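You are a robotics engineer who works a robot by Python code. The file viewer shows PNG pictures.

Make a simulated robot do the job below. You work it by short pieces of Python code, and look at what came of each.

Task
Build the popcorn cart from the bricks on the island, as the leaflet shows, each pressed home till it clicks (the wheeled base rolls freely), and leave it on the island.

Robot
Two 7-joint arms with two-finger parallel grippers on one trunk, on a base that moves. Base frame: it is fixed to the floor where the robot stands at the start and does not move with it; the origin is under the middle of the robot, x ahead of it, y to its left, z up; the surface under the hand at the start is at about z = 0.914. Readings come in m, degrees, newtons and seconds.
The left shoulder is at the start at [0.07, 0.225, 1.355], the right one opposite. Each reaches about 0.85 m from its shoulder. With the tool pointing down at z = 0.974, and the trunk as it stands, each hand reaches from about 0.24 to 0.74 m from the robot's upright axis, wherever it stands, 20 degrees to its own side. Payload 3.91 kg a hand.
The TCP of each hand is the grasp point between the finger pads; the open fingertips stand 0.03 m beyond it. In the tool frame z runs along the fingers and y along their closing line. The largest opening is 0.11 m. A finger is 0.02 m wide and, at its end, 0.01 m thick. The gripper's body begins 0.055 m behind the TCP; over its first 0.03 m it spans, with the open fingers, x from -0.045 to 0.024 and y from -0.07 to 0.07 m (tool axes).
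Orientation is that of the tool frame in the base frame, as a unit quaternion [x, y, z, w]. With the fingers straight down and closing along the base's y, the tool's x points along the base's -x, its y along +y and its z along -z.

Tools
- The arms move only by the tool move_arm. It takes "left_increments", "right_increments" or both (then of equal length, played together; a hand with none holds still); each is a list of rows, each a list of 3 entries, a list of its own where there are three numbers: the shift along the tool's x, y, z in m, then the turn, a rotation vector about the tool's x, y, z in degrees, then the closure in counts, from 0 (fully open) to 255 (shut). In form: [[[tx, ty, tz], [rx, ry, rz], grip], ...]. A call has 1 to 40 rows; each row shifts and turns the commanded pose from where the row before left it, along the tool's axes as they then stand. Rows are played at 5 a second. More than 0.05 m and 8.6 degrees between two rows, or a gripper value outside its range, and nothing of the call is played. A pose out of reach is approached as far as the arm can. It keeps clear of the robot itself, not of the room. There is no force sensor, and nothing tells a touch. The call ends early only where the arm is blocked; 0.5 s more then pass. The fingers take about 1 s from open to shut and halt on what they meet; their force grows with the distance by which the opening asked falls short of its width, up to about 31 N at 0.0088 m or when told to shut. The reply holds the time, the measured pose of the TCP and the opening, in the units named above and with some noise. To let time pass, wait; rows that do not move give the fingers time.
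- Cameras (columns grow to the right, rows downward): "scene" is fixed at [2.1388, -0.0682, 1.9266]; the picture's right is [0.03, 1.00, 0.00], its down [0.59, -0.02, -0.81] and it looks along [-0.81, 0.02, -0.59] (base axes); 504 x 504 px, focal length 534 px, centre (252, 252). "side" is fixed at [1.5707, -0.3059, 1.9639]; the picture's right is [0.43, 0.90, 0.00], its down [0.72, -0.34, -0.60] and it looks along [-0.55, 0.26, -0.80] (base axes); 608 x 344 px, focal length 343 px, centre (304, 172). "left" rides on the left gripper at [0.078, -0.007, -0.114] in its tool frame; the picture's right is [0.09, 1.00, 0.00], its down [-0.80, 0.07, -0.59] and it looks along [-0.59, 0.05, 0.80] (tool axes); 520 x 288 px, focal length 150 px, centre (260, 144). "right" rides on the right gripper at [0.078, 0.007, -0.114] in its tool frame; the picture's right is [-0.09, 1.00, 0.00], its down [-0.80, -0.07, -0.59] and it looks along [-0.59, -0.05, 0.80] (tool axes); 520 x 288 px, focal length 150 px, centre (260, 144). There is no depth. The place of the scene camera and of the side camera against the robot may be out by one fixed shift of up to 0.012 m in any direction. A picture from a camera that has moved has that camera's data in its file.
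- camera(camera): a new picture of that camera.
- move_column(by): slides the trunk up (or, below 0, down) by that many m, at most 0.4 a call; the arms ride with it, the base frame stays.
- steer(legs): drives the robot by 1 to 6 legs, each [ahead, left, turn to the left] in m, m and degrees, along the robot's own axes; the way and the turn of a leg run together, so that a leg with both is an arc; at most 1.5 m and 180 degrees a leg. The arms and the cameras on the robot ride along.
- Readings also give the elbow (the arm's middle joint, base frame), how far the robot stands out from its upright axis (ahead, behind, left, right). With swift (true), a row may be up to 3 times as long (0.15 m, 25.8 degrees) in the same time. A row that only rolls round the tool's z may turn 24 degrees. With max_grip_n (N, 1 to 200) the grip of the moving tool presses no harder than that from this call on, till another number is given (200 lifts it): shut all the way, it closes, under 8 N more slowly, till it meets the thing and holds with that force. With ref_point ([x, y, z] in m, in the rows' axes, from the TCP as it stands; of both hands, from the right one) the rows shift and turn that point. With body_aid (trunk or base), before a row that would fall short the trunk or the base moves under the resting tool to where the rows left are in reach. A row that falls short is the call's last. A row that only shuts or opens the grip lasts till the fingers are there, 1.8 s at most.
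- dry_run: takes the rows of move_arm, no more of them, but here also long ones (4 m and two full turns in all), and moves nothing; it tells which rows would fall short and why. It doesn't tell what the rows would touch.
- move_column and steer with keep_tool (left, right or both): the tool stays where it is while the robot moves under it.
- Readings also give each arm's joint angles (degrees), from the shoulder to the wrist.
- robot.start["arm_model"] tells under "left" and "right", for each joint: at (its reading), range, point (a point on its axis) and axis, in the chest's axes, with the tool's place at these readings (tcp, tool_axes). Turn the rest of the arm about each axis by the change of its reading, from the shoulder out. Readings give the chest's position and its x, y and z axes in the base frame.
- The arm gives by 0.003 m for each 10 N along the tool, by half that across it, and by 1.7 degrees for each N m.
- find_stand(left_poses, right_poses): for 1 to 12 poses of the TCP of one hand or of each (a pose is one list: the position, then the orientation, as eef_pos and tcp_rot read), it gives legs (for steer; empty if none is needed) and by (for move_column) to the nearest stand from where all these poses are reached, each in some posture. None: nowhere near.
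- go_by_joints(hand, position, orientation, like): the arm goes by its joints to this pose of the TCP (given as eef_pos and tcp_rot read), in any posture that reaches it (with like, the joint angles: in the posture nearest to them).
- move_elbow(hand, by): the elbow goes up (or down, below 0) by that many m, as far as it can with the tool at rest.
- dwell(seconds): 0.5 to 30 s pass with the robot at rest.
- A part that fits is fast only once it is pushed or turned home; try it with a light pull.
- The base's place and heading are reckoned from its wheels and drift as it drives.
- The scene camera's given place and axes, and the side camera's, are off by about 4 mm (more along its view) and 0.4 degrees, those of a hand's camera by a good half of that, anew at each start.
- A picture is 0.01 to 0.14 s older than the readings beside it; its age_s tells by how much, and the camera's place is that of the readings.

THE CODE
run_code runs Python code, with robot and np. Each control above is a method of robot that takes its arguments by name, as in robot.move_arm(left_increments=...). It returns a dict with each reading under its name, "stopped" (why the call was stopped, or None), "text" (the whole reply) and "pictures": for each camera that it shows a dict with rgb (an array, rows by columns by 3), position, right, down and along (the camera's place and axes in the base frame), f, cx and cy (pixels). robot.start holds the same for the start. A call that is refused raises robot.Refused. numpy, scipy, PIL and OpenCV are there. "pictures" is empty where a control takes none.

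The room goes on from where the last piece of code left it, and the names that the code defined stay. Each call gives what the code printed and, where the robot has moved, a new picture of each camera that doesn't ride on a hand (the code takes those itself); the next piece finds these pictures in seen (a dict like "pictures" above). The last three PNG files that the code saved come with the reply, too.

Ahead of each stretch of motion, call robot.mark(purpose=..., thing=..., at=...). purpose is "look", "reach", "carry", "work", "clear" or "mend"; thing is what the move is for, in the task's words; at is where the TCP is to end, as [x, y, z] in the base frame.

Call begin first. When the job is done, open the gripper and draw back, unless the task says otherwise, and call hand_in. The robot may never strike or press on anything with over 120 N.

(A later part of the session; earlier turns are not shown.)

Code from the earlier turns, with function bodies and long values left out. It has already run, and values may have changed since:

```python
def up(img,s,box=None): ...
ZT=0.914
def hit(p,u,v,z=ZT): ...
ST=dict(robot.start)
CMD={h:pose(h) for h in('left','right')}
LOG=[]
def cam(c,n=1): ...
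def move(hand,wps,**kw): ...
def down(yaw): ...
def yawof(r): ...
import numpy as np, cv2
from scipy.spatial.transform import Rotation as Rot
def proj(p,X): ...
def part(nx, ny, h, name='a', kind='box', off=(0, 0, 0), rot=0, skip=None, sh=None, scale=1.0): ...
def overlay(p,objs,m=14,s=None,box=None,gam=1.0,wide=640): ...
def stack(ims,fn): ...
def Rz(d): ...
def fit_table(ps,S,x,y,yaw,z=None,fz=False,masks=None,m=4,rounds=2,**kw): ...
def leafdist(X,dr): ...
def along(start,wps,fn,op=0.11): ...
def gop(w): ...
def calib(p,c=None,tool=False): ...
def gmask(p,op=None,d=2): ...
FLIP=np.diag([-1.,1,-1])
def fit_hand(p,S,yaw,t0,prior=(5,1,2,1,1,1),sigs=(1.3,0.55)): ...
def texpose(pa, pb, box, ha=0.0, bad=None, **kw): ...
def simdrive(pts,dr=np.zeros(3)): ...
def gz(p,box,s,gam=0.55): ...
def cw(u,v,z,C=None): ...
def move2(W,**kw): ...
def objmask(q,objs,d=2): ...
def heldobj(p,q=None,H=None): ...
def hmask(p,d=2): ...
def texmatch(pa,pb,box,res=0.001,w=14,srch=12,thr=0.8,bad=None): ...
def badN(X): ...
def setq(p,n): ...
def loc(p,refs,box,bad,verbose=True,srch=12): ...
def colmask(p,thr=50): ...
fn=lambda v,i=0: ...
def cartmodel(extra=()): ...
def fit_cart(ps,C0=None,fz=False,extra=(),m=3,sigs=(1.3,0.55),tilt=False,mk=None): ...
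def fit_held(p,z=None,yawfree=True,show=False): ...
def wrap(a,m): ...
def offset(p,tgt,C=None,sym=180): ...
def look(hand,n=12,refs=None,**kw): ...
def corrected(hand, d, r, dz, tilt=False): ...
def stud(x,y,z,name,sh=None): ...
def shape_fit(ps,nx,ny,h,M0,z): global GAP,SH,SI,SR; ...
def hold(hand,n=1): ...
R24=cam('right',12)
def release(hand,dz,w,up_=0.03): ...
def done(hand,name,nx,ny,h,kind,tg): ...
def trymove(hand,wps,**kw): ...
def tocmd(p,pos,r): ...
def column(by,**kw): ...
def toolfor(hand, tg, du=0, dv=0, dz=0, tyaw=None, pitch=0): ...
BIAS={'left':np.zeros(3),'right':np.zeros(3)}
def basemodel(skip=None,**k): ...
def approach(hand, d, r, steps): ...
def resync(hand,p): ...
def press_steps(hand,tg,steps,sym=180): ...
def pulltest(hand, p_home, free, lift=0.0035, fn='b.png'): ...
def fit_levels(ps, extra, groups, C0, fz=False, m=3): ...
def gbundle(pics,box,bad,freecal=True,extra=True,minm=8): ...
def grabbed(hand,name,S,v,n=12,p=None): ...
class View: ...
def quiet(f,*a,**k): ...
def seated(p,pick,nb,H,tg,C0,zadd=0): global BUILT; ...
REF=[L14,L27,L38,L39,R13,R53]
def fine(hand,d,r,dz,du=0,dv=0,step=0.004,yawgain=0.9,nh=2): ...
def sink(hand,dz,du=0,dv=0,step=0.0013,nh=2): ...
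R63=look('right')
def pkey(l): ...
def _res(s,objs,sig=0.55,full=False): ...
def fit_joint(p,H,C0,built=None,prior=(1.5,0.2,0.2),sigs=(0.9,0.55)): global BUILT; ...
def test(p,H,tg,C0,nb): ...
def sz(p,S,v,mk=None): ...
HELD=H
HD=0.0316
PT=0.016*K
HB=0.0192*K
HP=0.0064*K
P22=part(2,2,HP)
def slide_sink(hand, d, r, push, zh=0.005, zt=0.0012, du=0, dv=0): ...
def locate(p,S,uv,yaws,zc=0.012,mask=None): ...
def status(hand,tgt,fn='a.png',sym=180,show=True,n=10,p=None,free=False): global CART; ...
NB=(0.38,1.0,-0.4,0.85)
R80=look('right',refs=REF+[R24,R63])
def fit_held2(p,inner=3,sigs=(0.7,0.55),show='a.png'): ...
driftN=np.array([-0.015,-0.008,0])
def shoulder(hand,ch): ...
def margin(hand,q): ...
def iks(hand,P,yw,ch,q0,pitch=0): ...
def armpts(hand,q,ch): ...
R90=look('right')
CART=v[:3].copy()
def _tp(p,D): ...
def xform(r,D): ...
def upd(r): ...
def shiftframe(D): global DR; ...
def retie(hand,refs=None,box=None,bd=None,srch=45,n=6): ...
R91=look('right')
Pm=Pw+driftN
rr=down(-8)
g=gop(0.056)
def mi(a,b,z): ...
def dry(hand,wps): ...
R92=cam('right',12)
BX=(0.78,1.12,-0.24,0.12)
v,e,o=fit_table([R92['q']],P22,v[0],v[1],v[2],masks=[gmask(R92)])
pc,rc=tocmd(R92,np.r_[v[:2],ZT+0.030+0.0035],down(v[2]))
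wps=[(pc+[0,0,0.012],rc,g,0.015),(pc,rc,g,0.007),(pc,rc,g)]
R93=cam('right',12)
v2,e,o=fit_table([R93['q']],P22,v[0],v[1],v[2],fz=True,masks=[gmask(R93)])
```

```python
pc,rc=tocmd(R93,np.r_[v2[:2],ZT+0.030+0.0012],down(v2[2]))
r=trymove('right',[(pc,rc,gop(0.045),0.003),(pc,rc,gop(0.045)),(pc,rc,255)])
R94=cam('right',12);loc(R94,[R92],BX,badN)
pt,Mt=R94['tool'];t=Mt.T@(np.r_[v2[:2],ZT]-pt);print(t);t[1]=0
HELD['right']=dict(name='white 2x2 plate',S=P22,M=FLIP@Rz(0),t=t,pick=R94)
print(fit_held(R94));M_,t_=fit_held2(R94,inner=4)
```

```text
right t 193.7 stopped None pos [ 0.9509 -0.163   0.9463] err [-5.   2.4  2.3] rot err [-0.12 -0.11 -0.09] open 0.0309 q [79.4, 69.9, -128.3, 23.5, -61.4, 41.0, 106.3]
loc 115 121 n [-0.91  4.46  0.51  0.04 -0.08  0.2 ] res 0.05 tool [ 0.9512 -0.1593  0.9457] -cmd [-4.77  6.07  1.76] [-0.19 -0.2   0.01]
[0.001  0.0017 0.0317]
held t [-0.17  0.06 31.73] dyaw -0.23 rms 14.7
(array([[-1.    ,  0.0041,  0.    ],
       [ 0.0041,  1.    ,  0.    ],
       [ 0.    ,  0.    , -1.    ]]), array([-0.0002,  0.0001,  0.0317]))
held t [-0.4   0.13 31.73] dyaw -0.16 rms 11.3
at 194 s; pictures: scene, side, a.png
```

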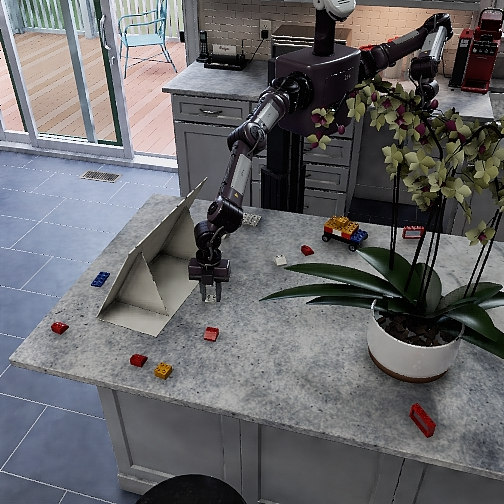

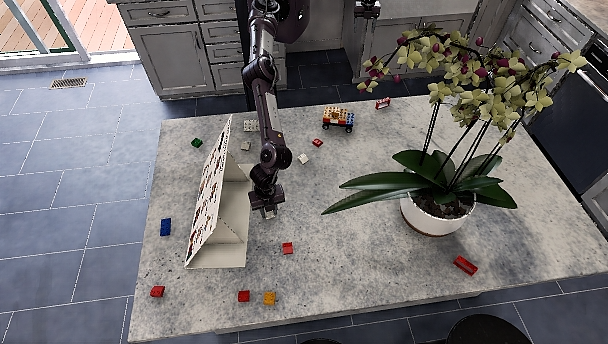

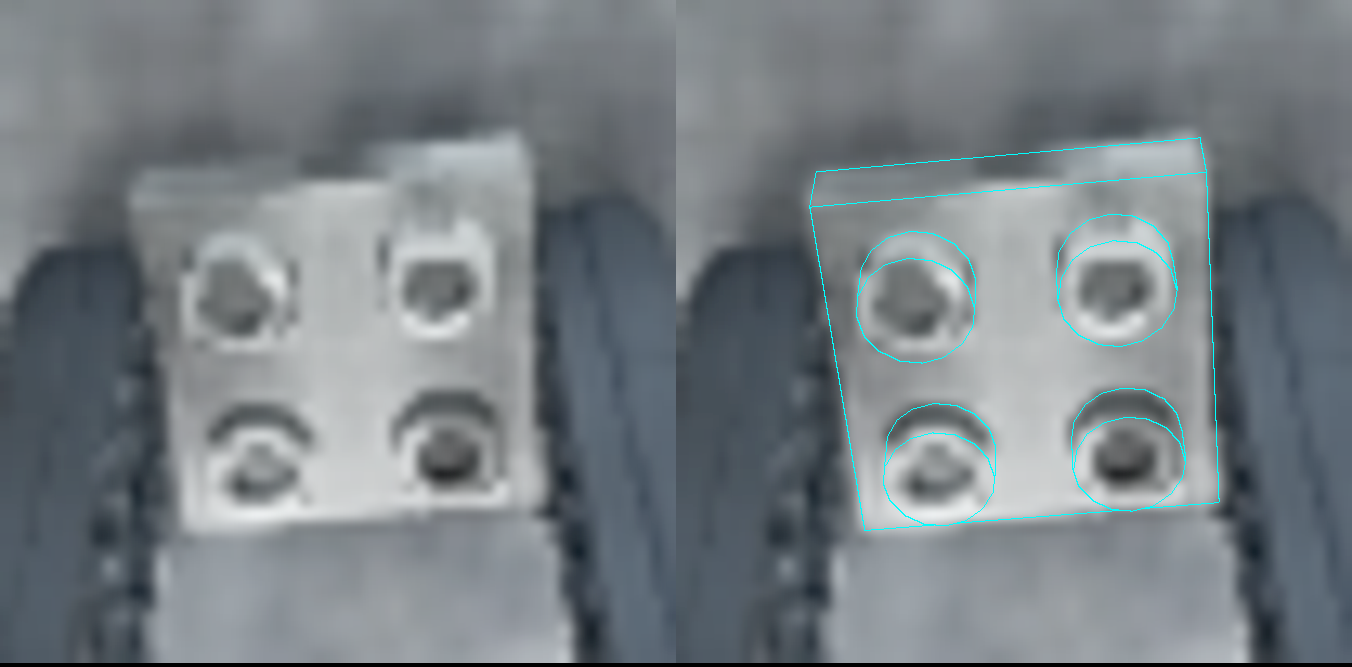

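```python
HELD['right']['t']=np.array([-0.00025,0,0.03173]);BIAS['right']=np.array([-0.002,0.001,-0.0008])
TG=np.array([-PT,0,HD+2*HB+HP,0])
ph,rh=toolfor('right',TG,dz=0.015,tyaw=0);p0,r0=CMD['right']
wps=[(p0+[0,0.003,0.025],r0,255,0.025),(mi(0.47,0.50,1.02),down(3),255),(mi(0.33,0.66,1.055),down(25),255),(ph+[0,0,0.018],rh,255),(ph,rh,255,0.01),(ph,rh,255),(ph,rh,255)]
print(ph,along(CMD['right'],wps,lambda X:leafdist(X,driftN),0.032))
robot.mark(purpose='carry',thing='white 2x2 plate',at=(ph-[0,0,0.015]).tolist())
r=trymove('right',wps)
if r: p,d,r=status('right',TG,sym=90)
```

```text
[0.6533 0.2563 1.0377] [np.float64(0.034), np.float64(0.045), np.float64(0.113), np.float64(0.235), np.float64(0.342), np.float64(0.342), np.float64(0.342)]
DRY right hand would fall short: row 7 (row 7: joint 3, 5 at its end (1 is at the shoulder); short by 0.026 m and 2.0 degrees; another posture of the arm reaches the last pose; with body_aid the robot looks for a place from which the rows are in reach)
at 194 s; pictures: scene, side
```

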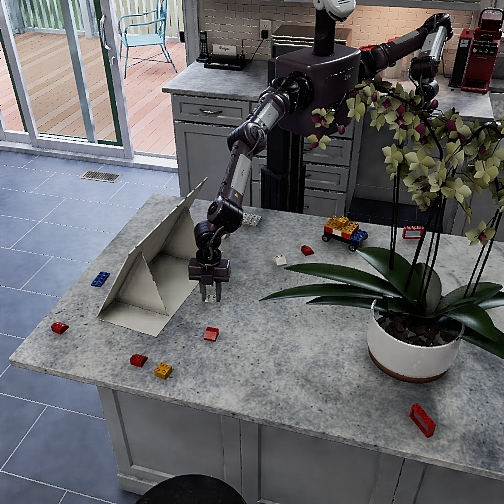

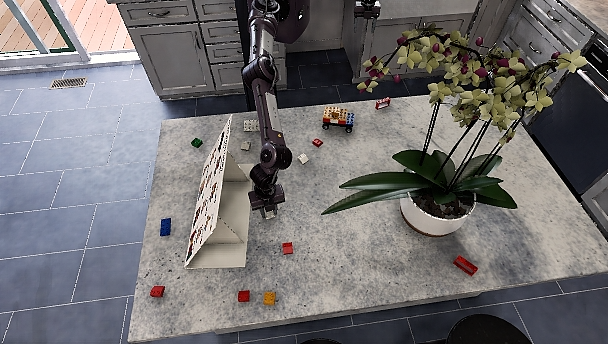

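```python
for via in([(0.48,0.52,1.0,3),(0.35,0.68,1.035,25)],[(0.49,0.53,0.995,3),(0.37,0.70,1.03,25)]):
    wps=[(p0+[0,0.003,0.025],r0,255,0.025)]+[(mi(*v[:3]),down(v[3]),255) for v in via]+[(ph+[0,0,0.018],rh,255),(ph,rh,255,0.01),(ph,rh,255),(ph,rh,255)]
    t=dry('right',wps);print(via,t)
    if 'every row' in t: break
r=trymove('right',wps)
if r: p,d,r=status('right',TG,sym=90)
```

```text
[(0.48, 0.52, 1.0, 3), (0.35, 0.68, 1.035, 25)] every row is in reach
right t 198.7 stopped None pos [0.6509 0.2582 1.0382] err [-2.4  2.   0.5] rot err [-0.1   0.2  -0.41] open 0.0309 q [114.7, 63.3, -120.9, 126.0, -76.7, 3.8, 139.7]
[116] offset [-1.14  1.77 16.21] rot [ 0.02  0.2  -0.53] | cart [ 0.6607  0.2706 54.4499] held d [ 0.01 -0.   -0.  ] rms 11.4 | tool-cmd [-4.03  1.33  0.41] n [-0.   0.   0.1  0.1 -0.1  0.1]
at 199 s; pictures: scene, side, a.png
```

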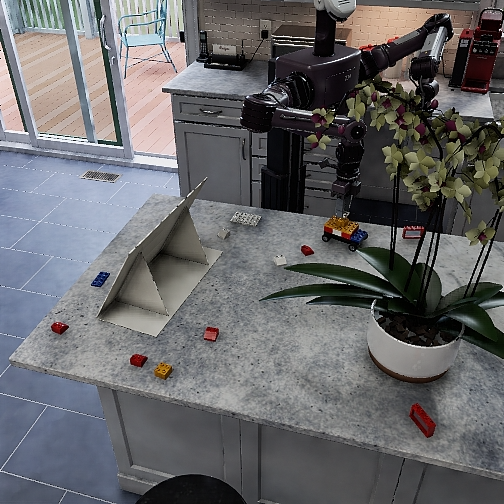

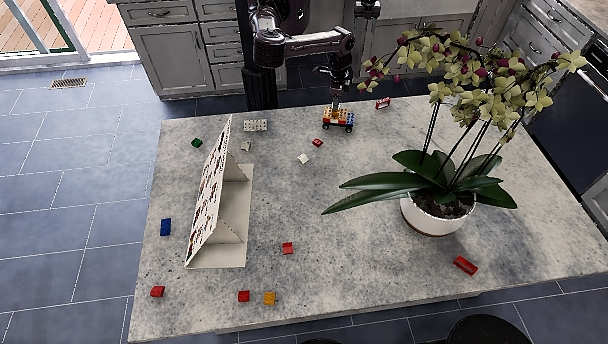

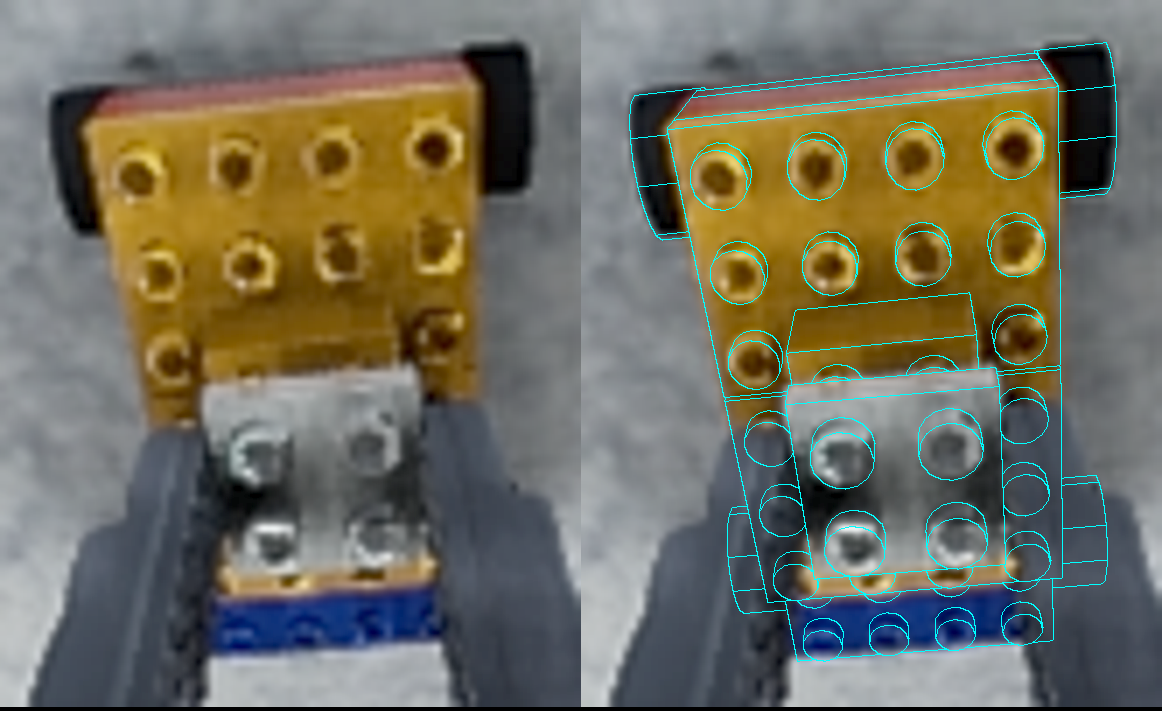

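```python
status('right',TG,sym=90,p=p,free=True,show=False);p,d,r=status('right',TG,sym=90,p=p,show=False)
fine('right',d,r*[1,1,0.7],0.0062)
p,d,r=status('right',TG,sym=90)
```

```text
[116] offset [-1.32  1.78 16.21] rot [ 0.02  0.2  -0.38] | cart [ 0.6607  0.2706 54.4492] held d [ 0.19  0.01 -0.15] rms 11.4 | tool-cmd [-4.03  1.33  0.41] n [-0.   0.   0.1  0.1 -0.1  0.1]
[116] offset [-1.14  1.77 16.21] rot [ 0.02  0.2  -0.54] | cart [ 0.6607  0.2706 54.4649] held d [ 0. -0. -0.] rms 11.4 | tool-cmd [-4.03  1.33  0.41] n [-0.   0.   0.1  0.1 -0.1  0.1]
right t 199.8 stopped None pos [0.6526 0.2583 1.0291] err [-2.8  2.1  1.4] rot err [-0.1  -0.31 -0.39] open 0.0309 q [113.2, 62.8, -121.5, 125.2, -75.5, 2.1, 138.9]
[117] offset [ 0.54 -0.1   6.08] rot [-0.41 -0.03  0.15] | cart [ 0.6607  0.2706 54.2829] held d [ 0. -0. -0.] rms 10.4 | tool-cmd [-3.94  1.74  0.29] n [-0.9  0.9  1.5  0.  -0.1  0.2]
at 200 s; pictures: scene, side, a.png
```

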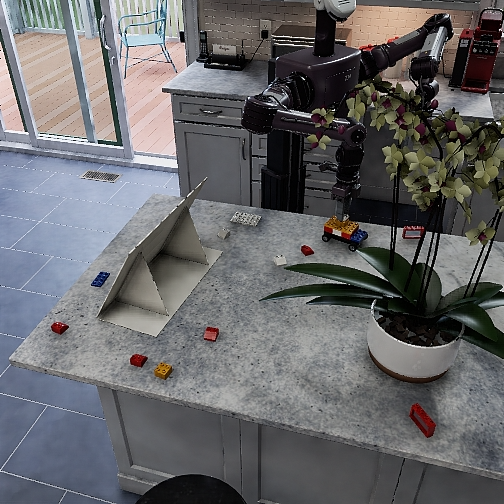

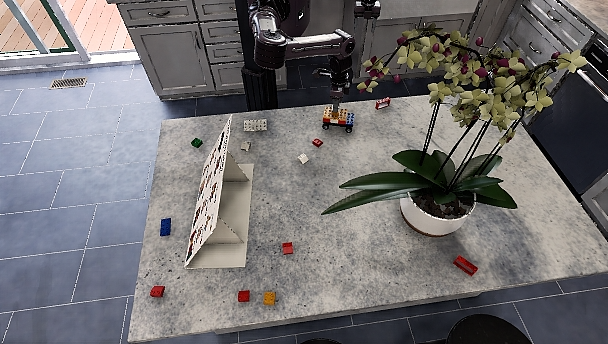

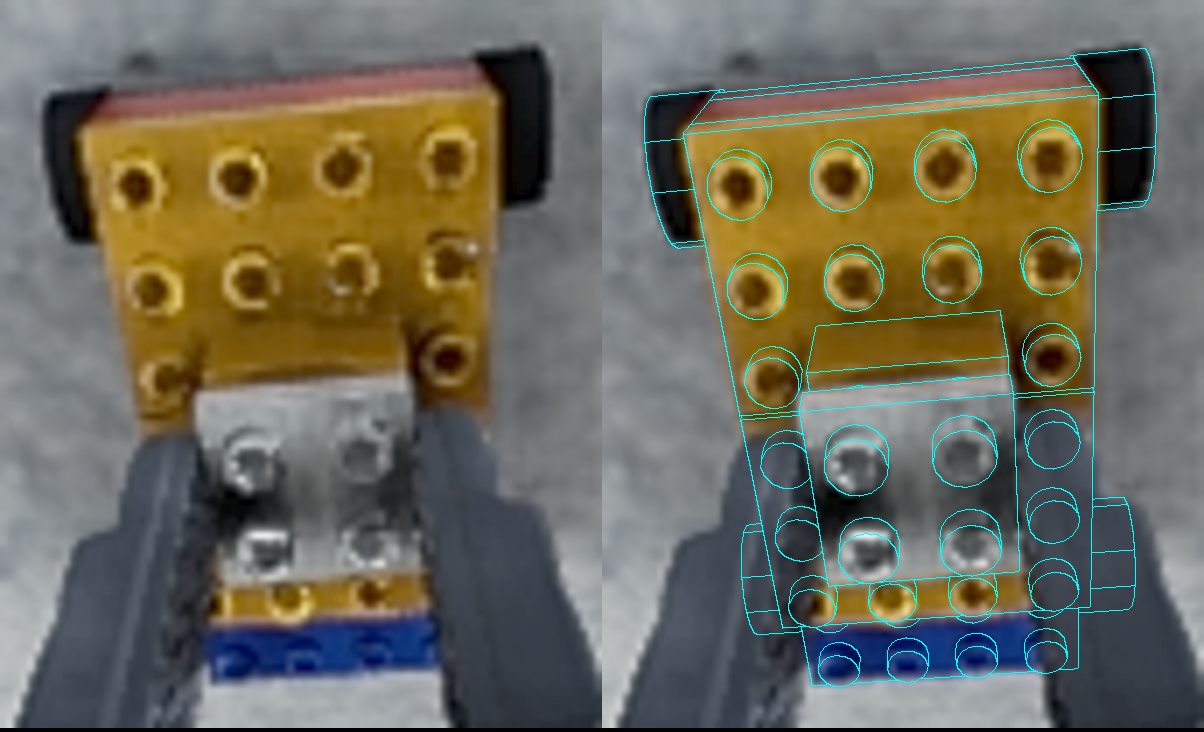

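```python
free=p['free'].copy()
robot.mark(purpose='work',thing='white 2x2 plate',at=(CMD['right'][0]-[0,0,0.006]).tolist())
slide_sink('right',d*[0.8,1,1],r*0,(0,0),zh=0.0052,zt=0.0016)
p,d,r=status('right',TG,sym=90,show=False)
```

```text
right t 201.1 stopped None pos [0.6519 0.2596 1.0278] err [-3.1  3.7  4.6] rot err [-0.1  -0.31 -0.39] open 0.0309 q [112.8, 62.7, -121.4, 124.9, -75.3, 1.9, 138.6]
[118] offset [0.7  0.21 4.59] rot [-0.38 -0.02  0.07] | cart [ 0.6606  0.2706 54.3598] held d [-0.  0. -0.] rms 10.8 | tool-cmd [-3.79  2.37  3.28] n [-0.9 -1.2 -0.4  0.1  0.   0.1]
at 201 s; pictures: scene, side
```

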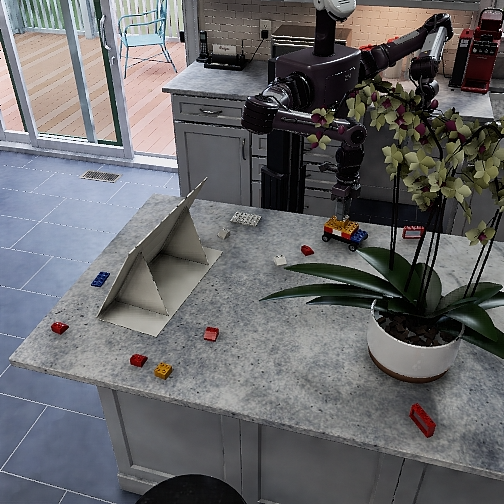

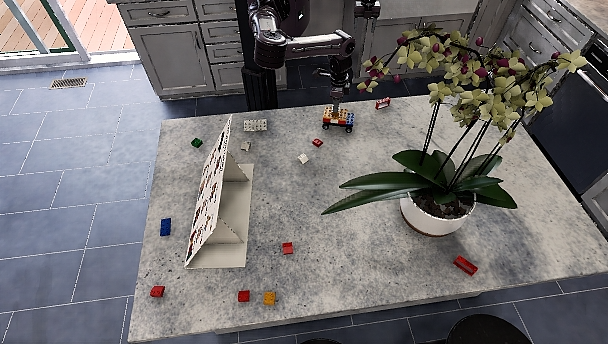

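```python
sink('right',-0.0040,du=-0.0008,dv=-0.0002,step=0.0022,nh=2)
p,d,r=status('right',TG,sym=90,show=False)
```

```text
right t 202.2 stopped None pos [0.6516 0.2578 1.0273] err [-3.1  2.7  0.1] rot err [-0.1  -0.31 -0.39] open 0.0309 q [113.0, 63.1, -121.4, 125.2, -75.6, 1.8, 138.6]
[119] offset [ 0.48 -0.89  5.03] rot [-0.4  -0.06  0.1 ] | cart [ 0.6602  0.2699 54.3139] held d [-0. -0. -0.] rms 10.7 | tool-cmd [-3.21  1.64 -0.28] n [ 0.1 -0.4  1.1  0.  -0.2  0.2]
at 202 s; pictures: scene, side
```

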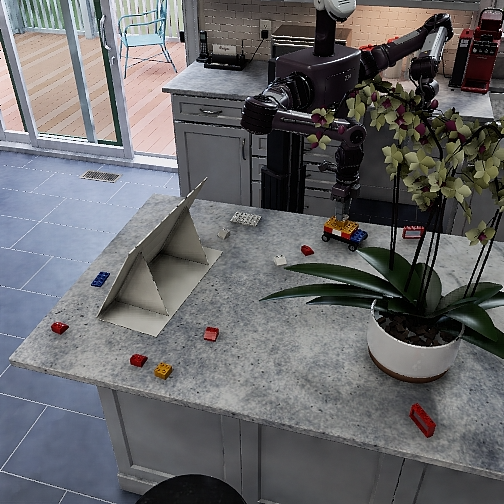

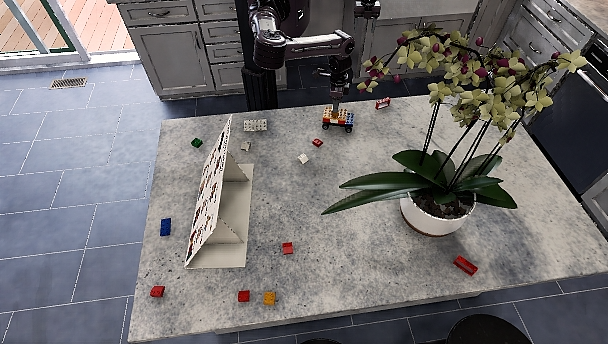

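```python
sink('right',0.0,du=-0.0005,dv=0.0007,nh=2)
p,d,r=status('right',TG,sym=90,show=False)
```

```text
right t 202.9 stopped None pos [0.6522 0.2568 1.0275] err [-1.7  1.7  0.3] rot err [-0.1  -0.31 -0.39] open 0.0309 q [113.0, 63.1, -121.3, 125.5, -75.6, 1.8, 138.8]
[120] offset [-0.11 -0.12  5.54] rot [-0.39 -0.06  0.15] | cart [ 0.6602  0.2699 54.2839] held d [ 0. -0. -0.] rms 11.6 | tool-cmd [-3.24  1.62  0.22] n [-2.2  0.1 -0.1 -0.  -0.2  0.2]
at 203 s; pictures: scene, side
```

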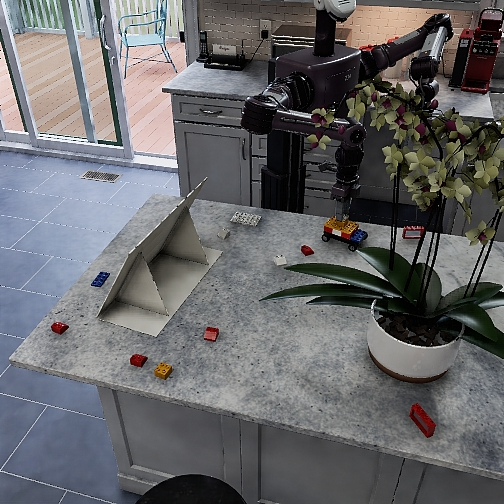

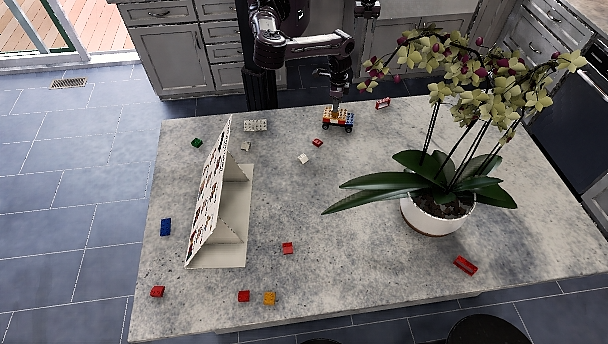

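```python
free=p['free'].copy()
sink('right',0.0038)
p,d,r=status('right',TG,sym=90,show=False)
if d[2]<0.00385 and np.abs(d[:2]).max()<0.0005:
    sink('right',0.009,step=0.0018);p,d,r=status('right',TG,sym=90)
```

```text
right t 204.0 stopped None pos [0.6513 0.2582 1.026 ] err [-2.6  3.1  2.6] rot err [-0.05 -0.41 -0.39] open 0.0309 q [112.6, 62.8, -121.3, 125.2, -75.4, 1.5, 138.9]
[121] offset [-0.09 -0.08  3.61] rot [-0.5  -0.14 -0.17] | cart [ 0.6604  0.2707 54.5098] held d [ 0.  0. -0.] rms 10.4 | tool-cmd [-3.07  2.38  2.09] n [-1.  -1.1  1.1 -0.  -0.1  0.2]
right t 205.5 stopped None pos [0.652  0.2601 1.0218] err [-1.9  5.   7.4] rot err [ 0.11 -0.46 -0.39] open 0.0309 q [111.9, 62.7, -121.3, 124.5, -74.8, 1.1, 138.5]
[122] offset [-0.03 -0.09  0.43] rot [-0.43 -0.25 -0.3 ] | cart [ 0.661   0.2716 54.6616] held d [-0. -0. -0.] rms 10.8 | tool-cmd [-2.45  3.27  7.91] n [-0.6 -0.  -0.1  0.1 -0.2  0.1]
at 206 s; pictures: scene, side, a.png
```

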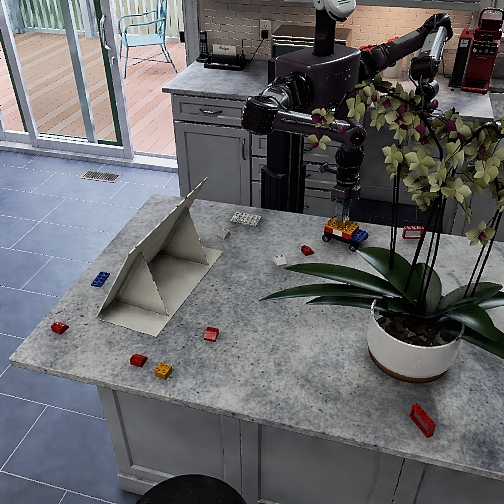

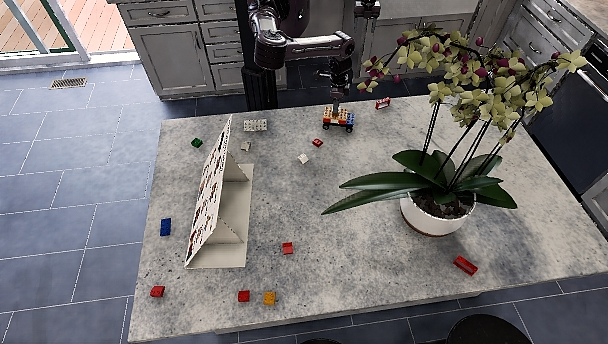

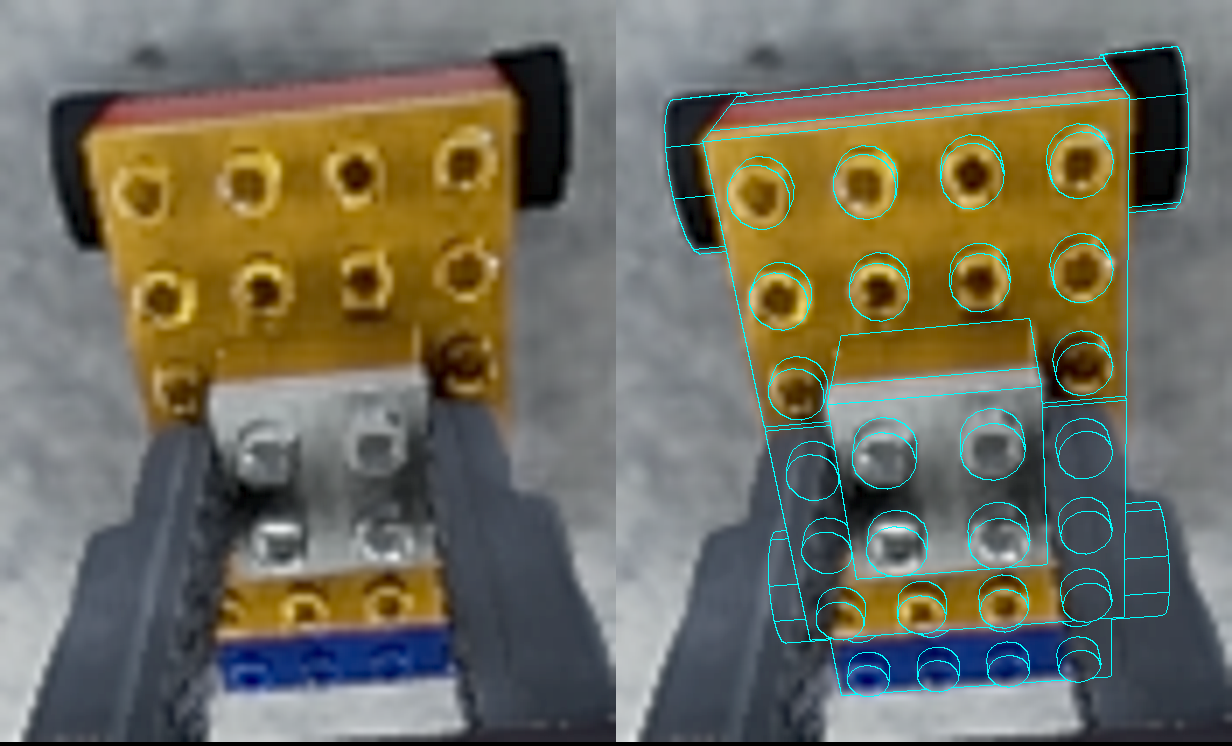

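```python
q,a,b=pulltest('right',p,free)
```

```text
right t 206.5 stopped None pos [0.6515 0.259  1.0256] err [-3.2  2.3 -0. ] rot err [-0.15 -0.21 -0.29] open 0.0309 q [112.2, 62.8, -120.8, 125.1, -75.6, 1.7, 138.9]
loc 123 564 n [-0.89 -0.7   0.22  0.09 -0.1   0.09] res 0.05 tool [0.6511 0.2588 1.0252] -cmd [-3.61  2.07 -0.42] [-0.23 -0.32 -0.15]
hand rose 2.86 cart rose 2.8 [ 0.6607  0.272  54.6127  0.0024]
at 207 s; pictures: scene, side, b.png
```

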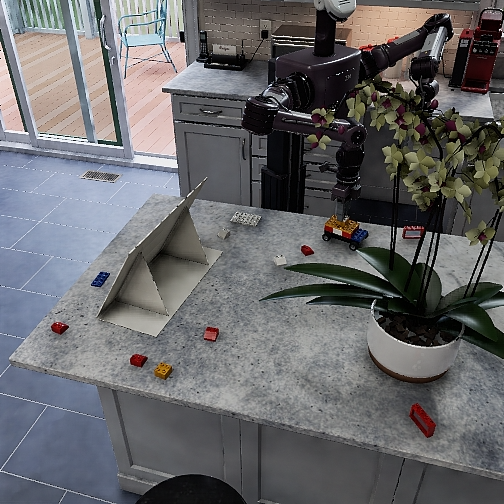

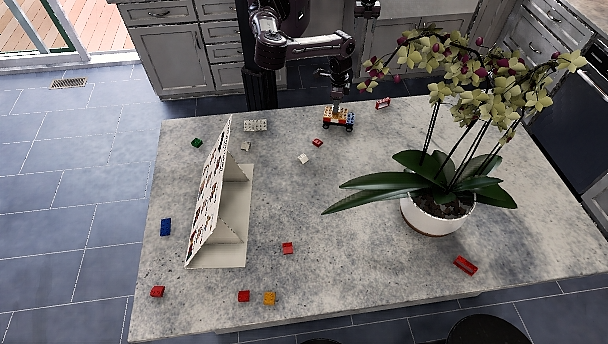

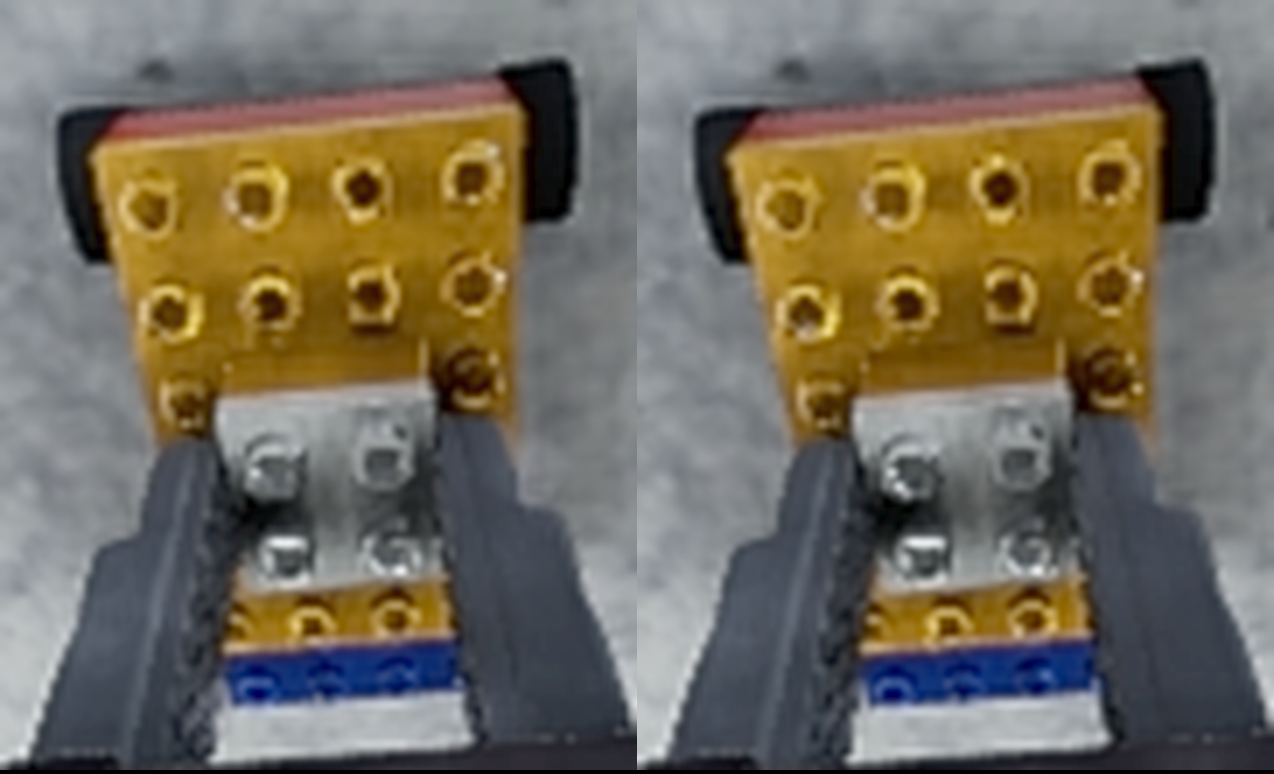

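```python
X=np.array([0.655,0.50,0.935]);c=[]
for p_ in LOG:
    if p_['cam'] in('left','right') and p_['id']>10:
        q_=p_.get('q') or calib(p_);dd=(X-q_['position'])@q_['along']
        if dd>0.03:
            uv=proj(q_,X)
            if 20<uv[0]<500 and 10<uv[1]<200 and not gmask(p_)[int(uv[1]),int(uv[0])]: c.append((round(dd,3),p_['id'],p_['cam'],uv.round(0),'q' in p_))
c.sort(key=lambda a:a[0]);print(c[:20])
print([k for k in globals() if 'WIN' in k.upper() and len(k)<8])
```

```text
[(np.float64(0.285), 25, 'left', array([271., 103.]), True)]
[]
at 207 s; pictures: none, as the robot has not moved
```

```python
p_=LOG[25];WIN=part(1,4,2*HB,'a','win');print([s['lab'][0] for s in WIN],[ (s['V'].min(0).round(4).tolist(),s['V'].max(0).round(4).tolist()) for s in WIN[:6]])
v,im=locate(p_,WIN,(271,103),[-20,0,20],zc=0.02)
Lq=cam('left',8);up(Lq['rgb'],2).save('b.png')
stack([im,gz(p_,(231,73,311,133),8,0.7)],'a.png');vWINa=v
```

```text
['a+', 'ast+', 'ast+', 'ast+', 'ast+'] [([-0.0076, -0.0314, 0.0], [0.0076, 0.0314, 0.0382]), ([-0.0047, -0.0285, 0.0382], [0.0047, -0.0192, 0.0427]), ([-0.0047, -0.0126, 0.0382], [0.0047, -0.0033, 0.0427]), ([-0.0047, 0.0033, 0.0382], [0.0047, 0.0126, 0.0427]), ([-0.0047, 0.0192, 0.0382], [0.0047, 0.0285, 0.0427])]
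[(np.float64(12.1), [0.6466, 0.4968, -27.7395]), (np.float64(12.1), [0.6466, 0.4968, -27.7913]), (np.float64(13.7), [0.656, 0.4907, -28.7855])]
at 207 s; pictures: b.png, a.png
```

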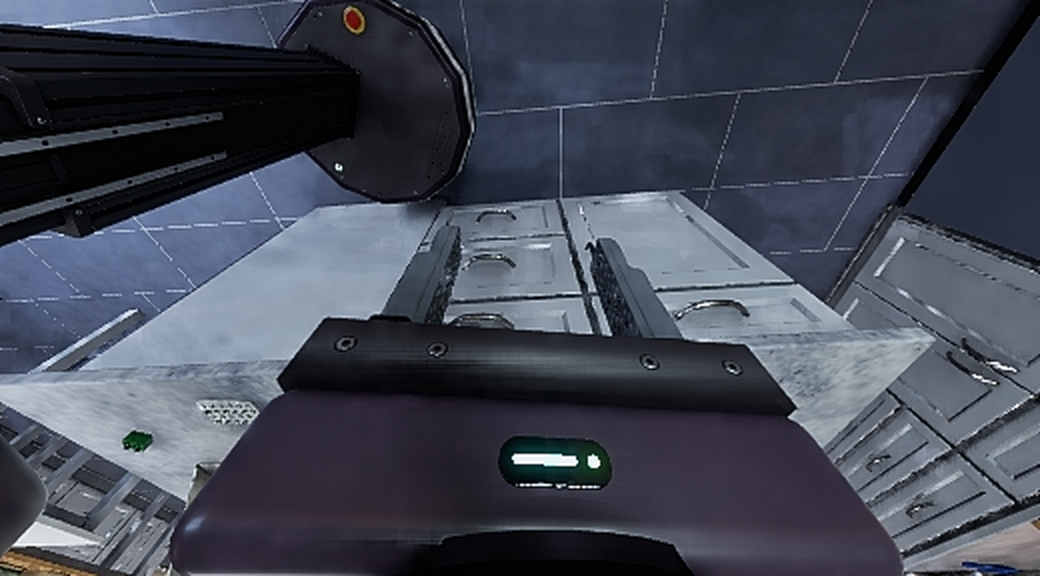

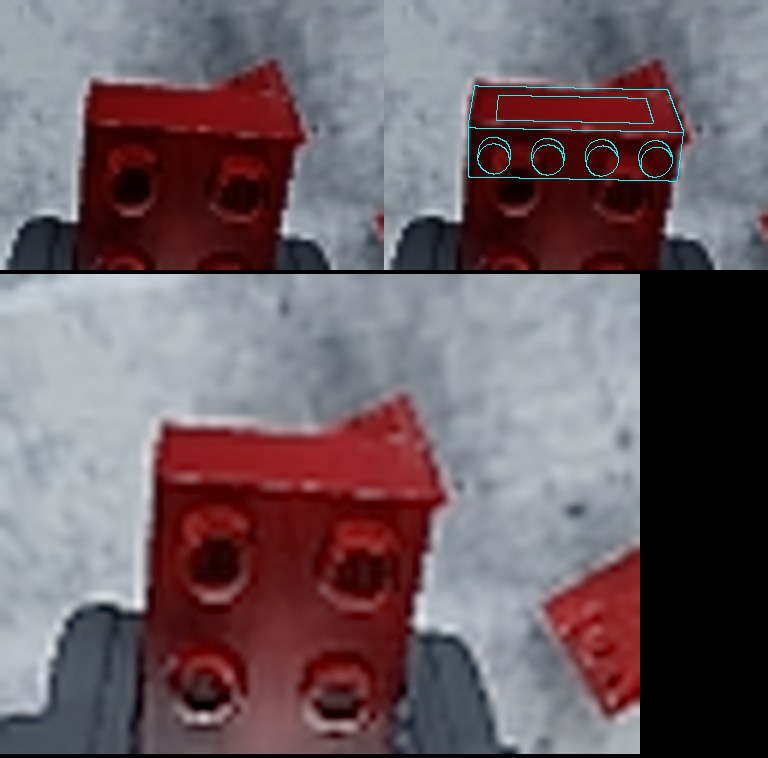

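```python
sd=cam('side',10);sc=cam('scene',10);ims=[]
for x,uv in((sd,(383,103)),(sc,(413,232))):
    c=hit(x,*uv,ZT+0.02);best=None
    for yw in(-30,0,30):
        v,e,o=fit_table([x],WIN,c[0],c[1],yw)
        if best is None or e<best[1]: best=(v,e,o)
    print(best[0],best[1]);ims.append(overlay(x,best[2],wide=400))
    S=cartmodel();v,e,o=fit_table([x],S,CART[0]+0.015,CART[1]+0.008,CART[2]);print('cart',v,CART-v)
stack(ims,'a.png')
```

```text
[ 0.6694  0.5006 -5.9592] 21.331160868124027
cart [ 0.6736  0.2818 54.7512] [-0.0126 -0.0101 -0.0896]
[ 0.692   0.5096 -4.4346] 18.78671875528825
cart [ 0.6942  0.2829 54.8679] [-0.0332 -0.0112 -0.2063]
at 207 s; pictures: a.png
```

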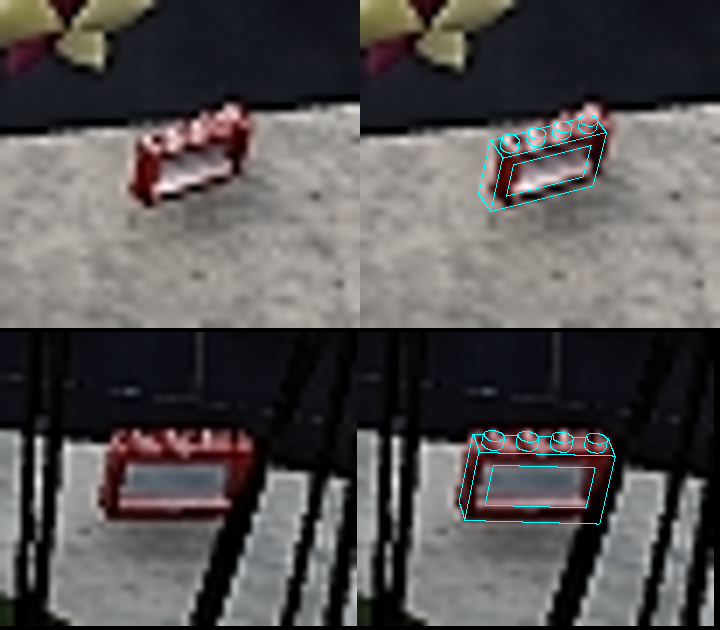

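```python
robot.mark(purpose='clear',thing='white 2x2 plate',at=(CMD['right'][0]+[0,0,0.02]).tolist())
move('right',release('right',0.003,0.046,0.022))
done('right','white 2x2 plate',2,2,HP,'box',TG)
g=gop(0.046);ph=np.array([0.659,0.494,1.005])
robot.mark(purpose='reach',thing='red window',at=[0.656,0.496,0.964])
p0,r0=CMD['right']
wps=[(np.r_[(p0[:2]+ph[:2])/2,1.045],down(73),g),(ph,down(90),g),(ph,down(90),g)]
r=trymove('right',wps)
R95=look('right');up(R95['rgb'],2).save('b.png')
v,im=locate(R95,WIN,proj(R95['q'],np.array([0.656,0.496,ZT+0.02])),[-8,0,8],zc=0.02);stack([im],'a.png')
```

```text
right t 208.4 stopped None pos [0.6515 0.2593 1.0457] err [-3.2  2.6  1.1] rot err [-0.05 -0.15 -0.29] open 0.0458 q [115.3, 63.0, -120.4, 125.9, -77.4, 4.4, 139.4]
right t 210.4 stopped None pos [0.6557 0.4974 1.0061] err [-3.3  3.4  1.1] rot err [-0.16  0.   -0.34] open 0.0458 q [102.0, 16.0, -118.4, 78.5, -67.7, 16.1, 106.4]
loc 127 285 n [-2.65 -2.14  0.87 -0.11 -0.07  0.01] res 0.1 tool [0.6533 0.4955 1.0055] -cmd [-5.75  1.54  0.47] [-0.4  -0.1  -0.29]
[(np.float64(6.3), [0.6517, 0.498, -0.5097]), (np.float64(6.3), [0.6517, 0.498, -0.5177]), (np.float64(6.3), [0.6517, 0.498, -0.5162])]
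at 210 s; pictures: scene, side, b.png, a.png
```

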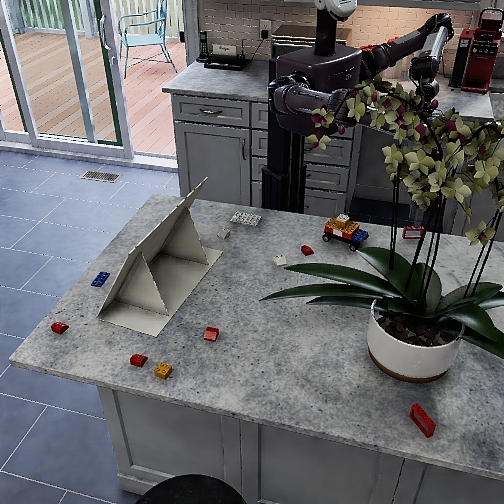

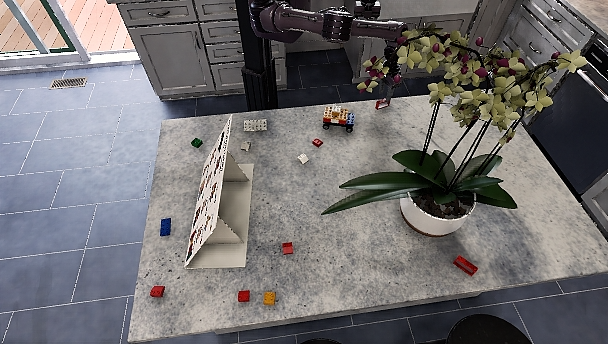

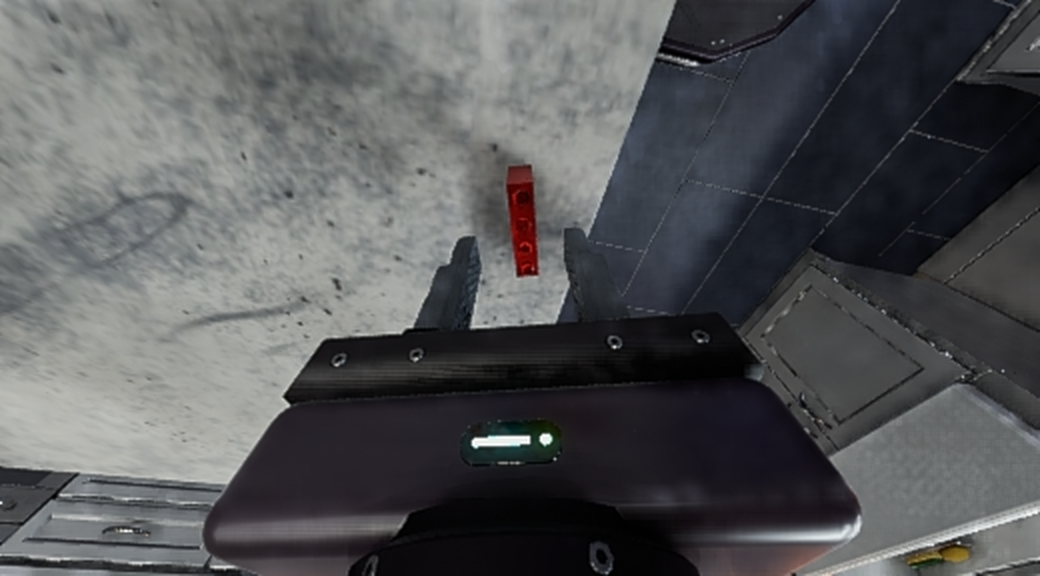

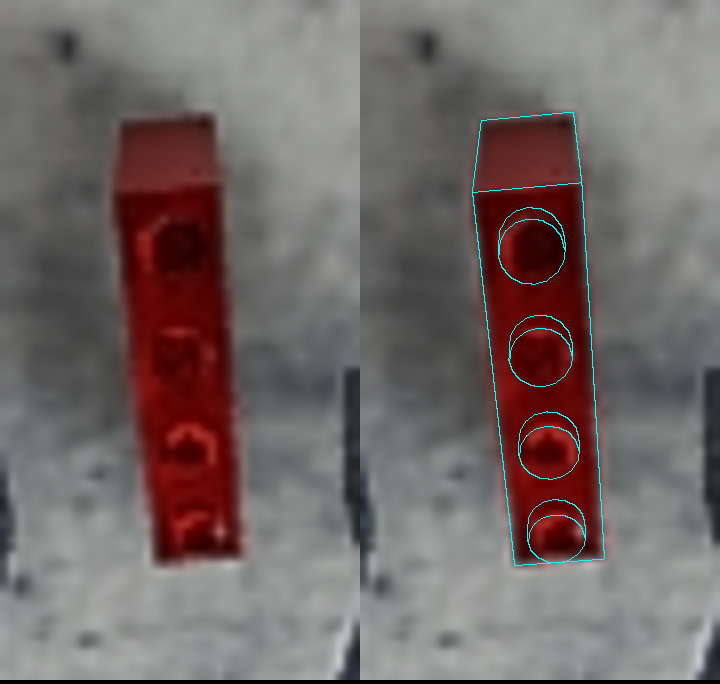

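```python
vWINa=v
pc,rc=tocmd(R95,np.r_[v[:2],ZT+0.030+0.019],down(v[2]+90))
r=trymove('right',[(pc+[0,0,0.018],rc,gop(0.036),0.015),(pc,rc,gop(0.03),0.01),(pc,rc,gop(0.03)),(pc,rc,255)])
R96=look('right')
pt,Mt=R96['tool'];t=Mt.T@(np.r_[v[:2],ZT]-pt);print(t);t[1]=0
HELD['right']=dict(name='red window',S=WIN,M=FLIP@Rz(-90),t=t,pick=R96)
print(fit_held(R96)[1]);M_,t_=fit_held2(R96,inner=4)
```

```text
right t 213.0 stopped None pos [0.6565 0.4993 0.9625] err [-1.   2.9 -0. ] rot err [-0.32  0.17  0.04] open 0.0145 q [97.6, 14.0, -120.9, 75.0, -63.6, 14.4, 105.9]
loc 128 229 n [-2.24 -1.39  0.23  0.07  0.04  0.09] res 0.08 tool [0.6536 0.4977 0.9632] -cmd [-3.91  1.31  0.63] [-0.36  0.    0.04]
[-0.0005  0.0018  0.0492]
held t [ 0.05 -0.14 49.16] dyaw 0.8 rms 7.5
[ 0.     -0.0001  0.0492]
held t [-0.07 -0.19 49.16] dyaw 0.87 rms 7.4
at 213 s; pictures: scene, side, a.png
```

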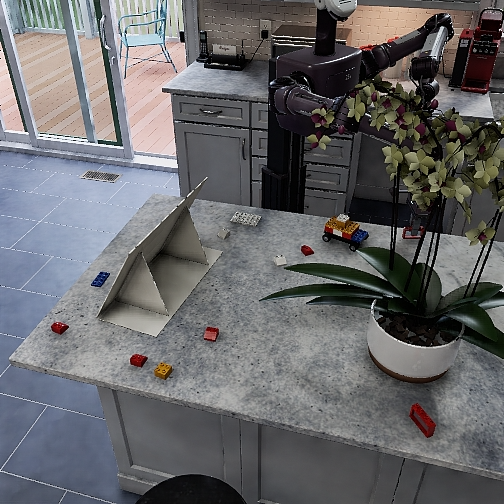

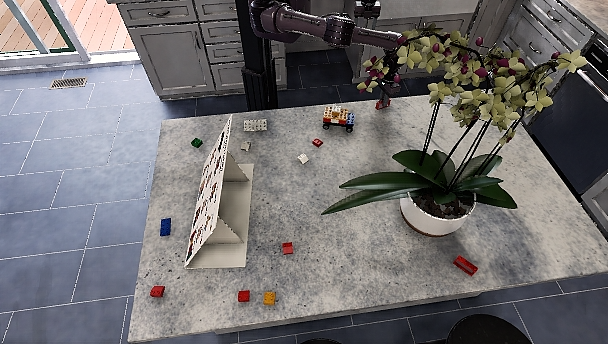

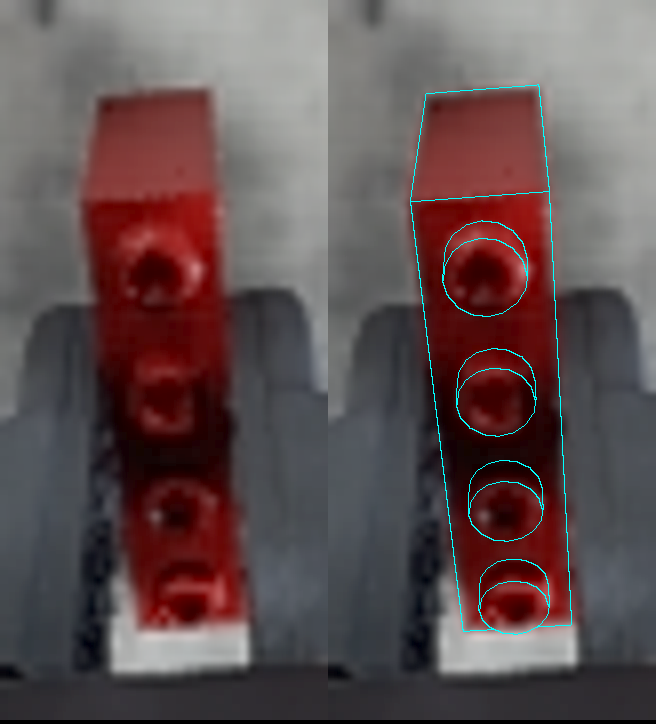

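```python
HELD['right']['t']=np.array([0.0,0,0.04916]);BIAS['right']=np.array([-0.003,0.0015,0.0])
TG=np.array([1.5*PT,0,HD+HB+HP,0])
ph,rh=toolfor('right',TG,dz=0.015,tyaw=90);p0,r0=CMD['right']
wps=[(p0+[0,-0.003,0.025],r0,255,0.025),(np.r_[p0[:2]*0.55+ph[:2]*0.45,1.05],down(118),255),(ph+[0,0.003,0.02],rh,255),(ph,rh,255,0.01),(ph,rh,255),(ph,rh,255)]
robot.mark(purpose='carry',thing='red window',at=(ph-[0,0,0.015]).tolist())
r=trymove('right',wps)
if r:
    p,d,r=status('right',TG);status('right',TG,p=p,free=True,show=False);fit_held2(p,inner=4,show='b.png')
```

```text
right t 216.7 stopped None pos [0.6749 0.2915 1.0361] err [-2.9  1.9  0.9] rot err [-0.07 -0.22 -0.15] open 0.0145 q [120.7, 53.2, -130.7, 118.0, -68.5, 8.4, 48.8]
[129] offset [-1.26 -0.32 15.1 ] rot [-0.2  -0.12 -0.1 ] | cart [ 0.6609  0.2723 54.7001] held d [ 0. -0.  0.] rms 10.9 | tool-cmd [-3.77  0.94  0.1 ] n [-1.7 -1.2  0.3  0.   0.1  0.2]
[129] offset [-1.23 -0.67 15.1 ] rot [-0.2  -0.12 -0.25] | cart [ 0.6609  0.2723 54.6976] held d [ 0.35 -0.03  0.15] rms 10.9 | tool-cmd [-3.77  0.94  0.1 ] n [-1.7 -1.2  0.3  0.   0.1  0.2]
held t [-0.24 -0.   49.16] dyaw 0.6 rms 9.9
at 217 s; pictures: scene, side, a.png, b.png
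```

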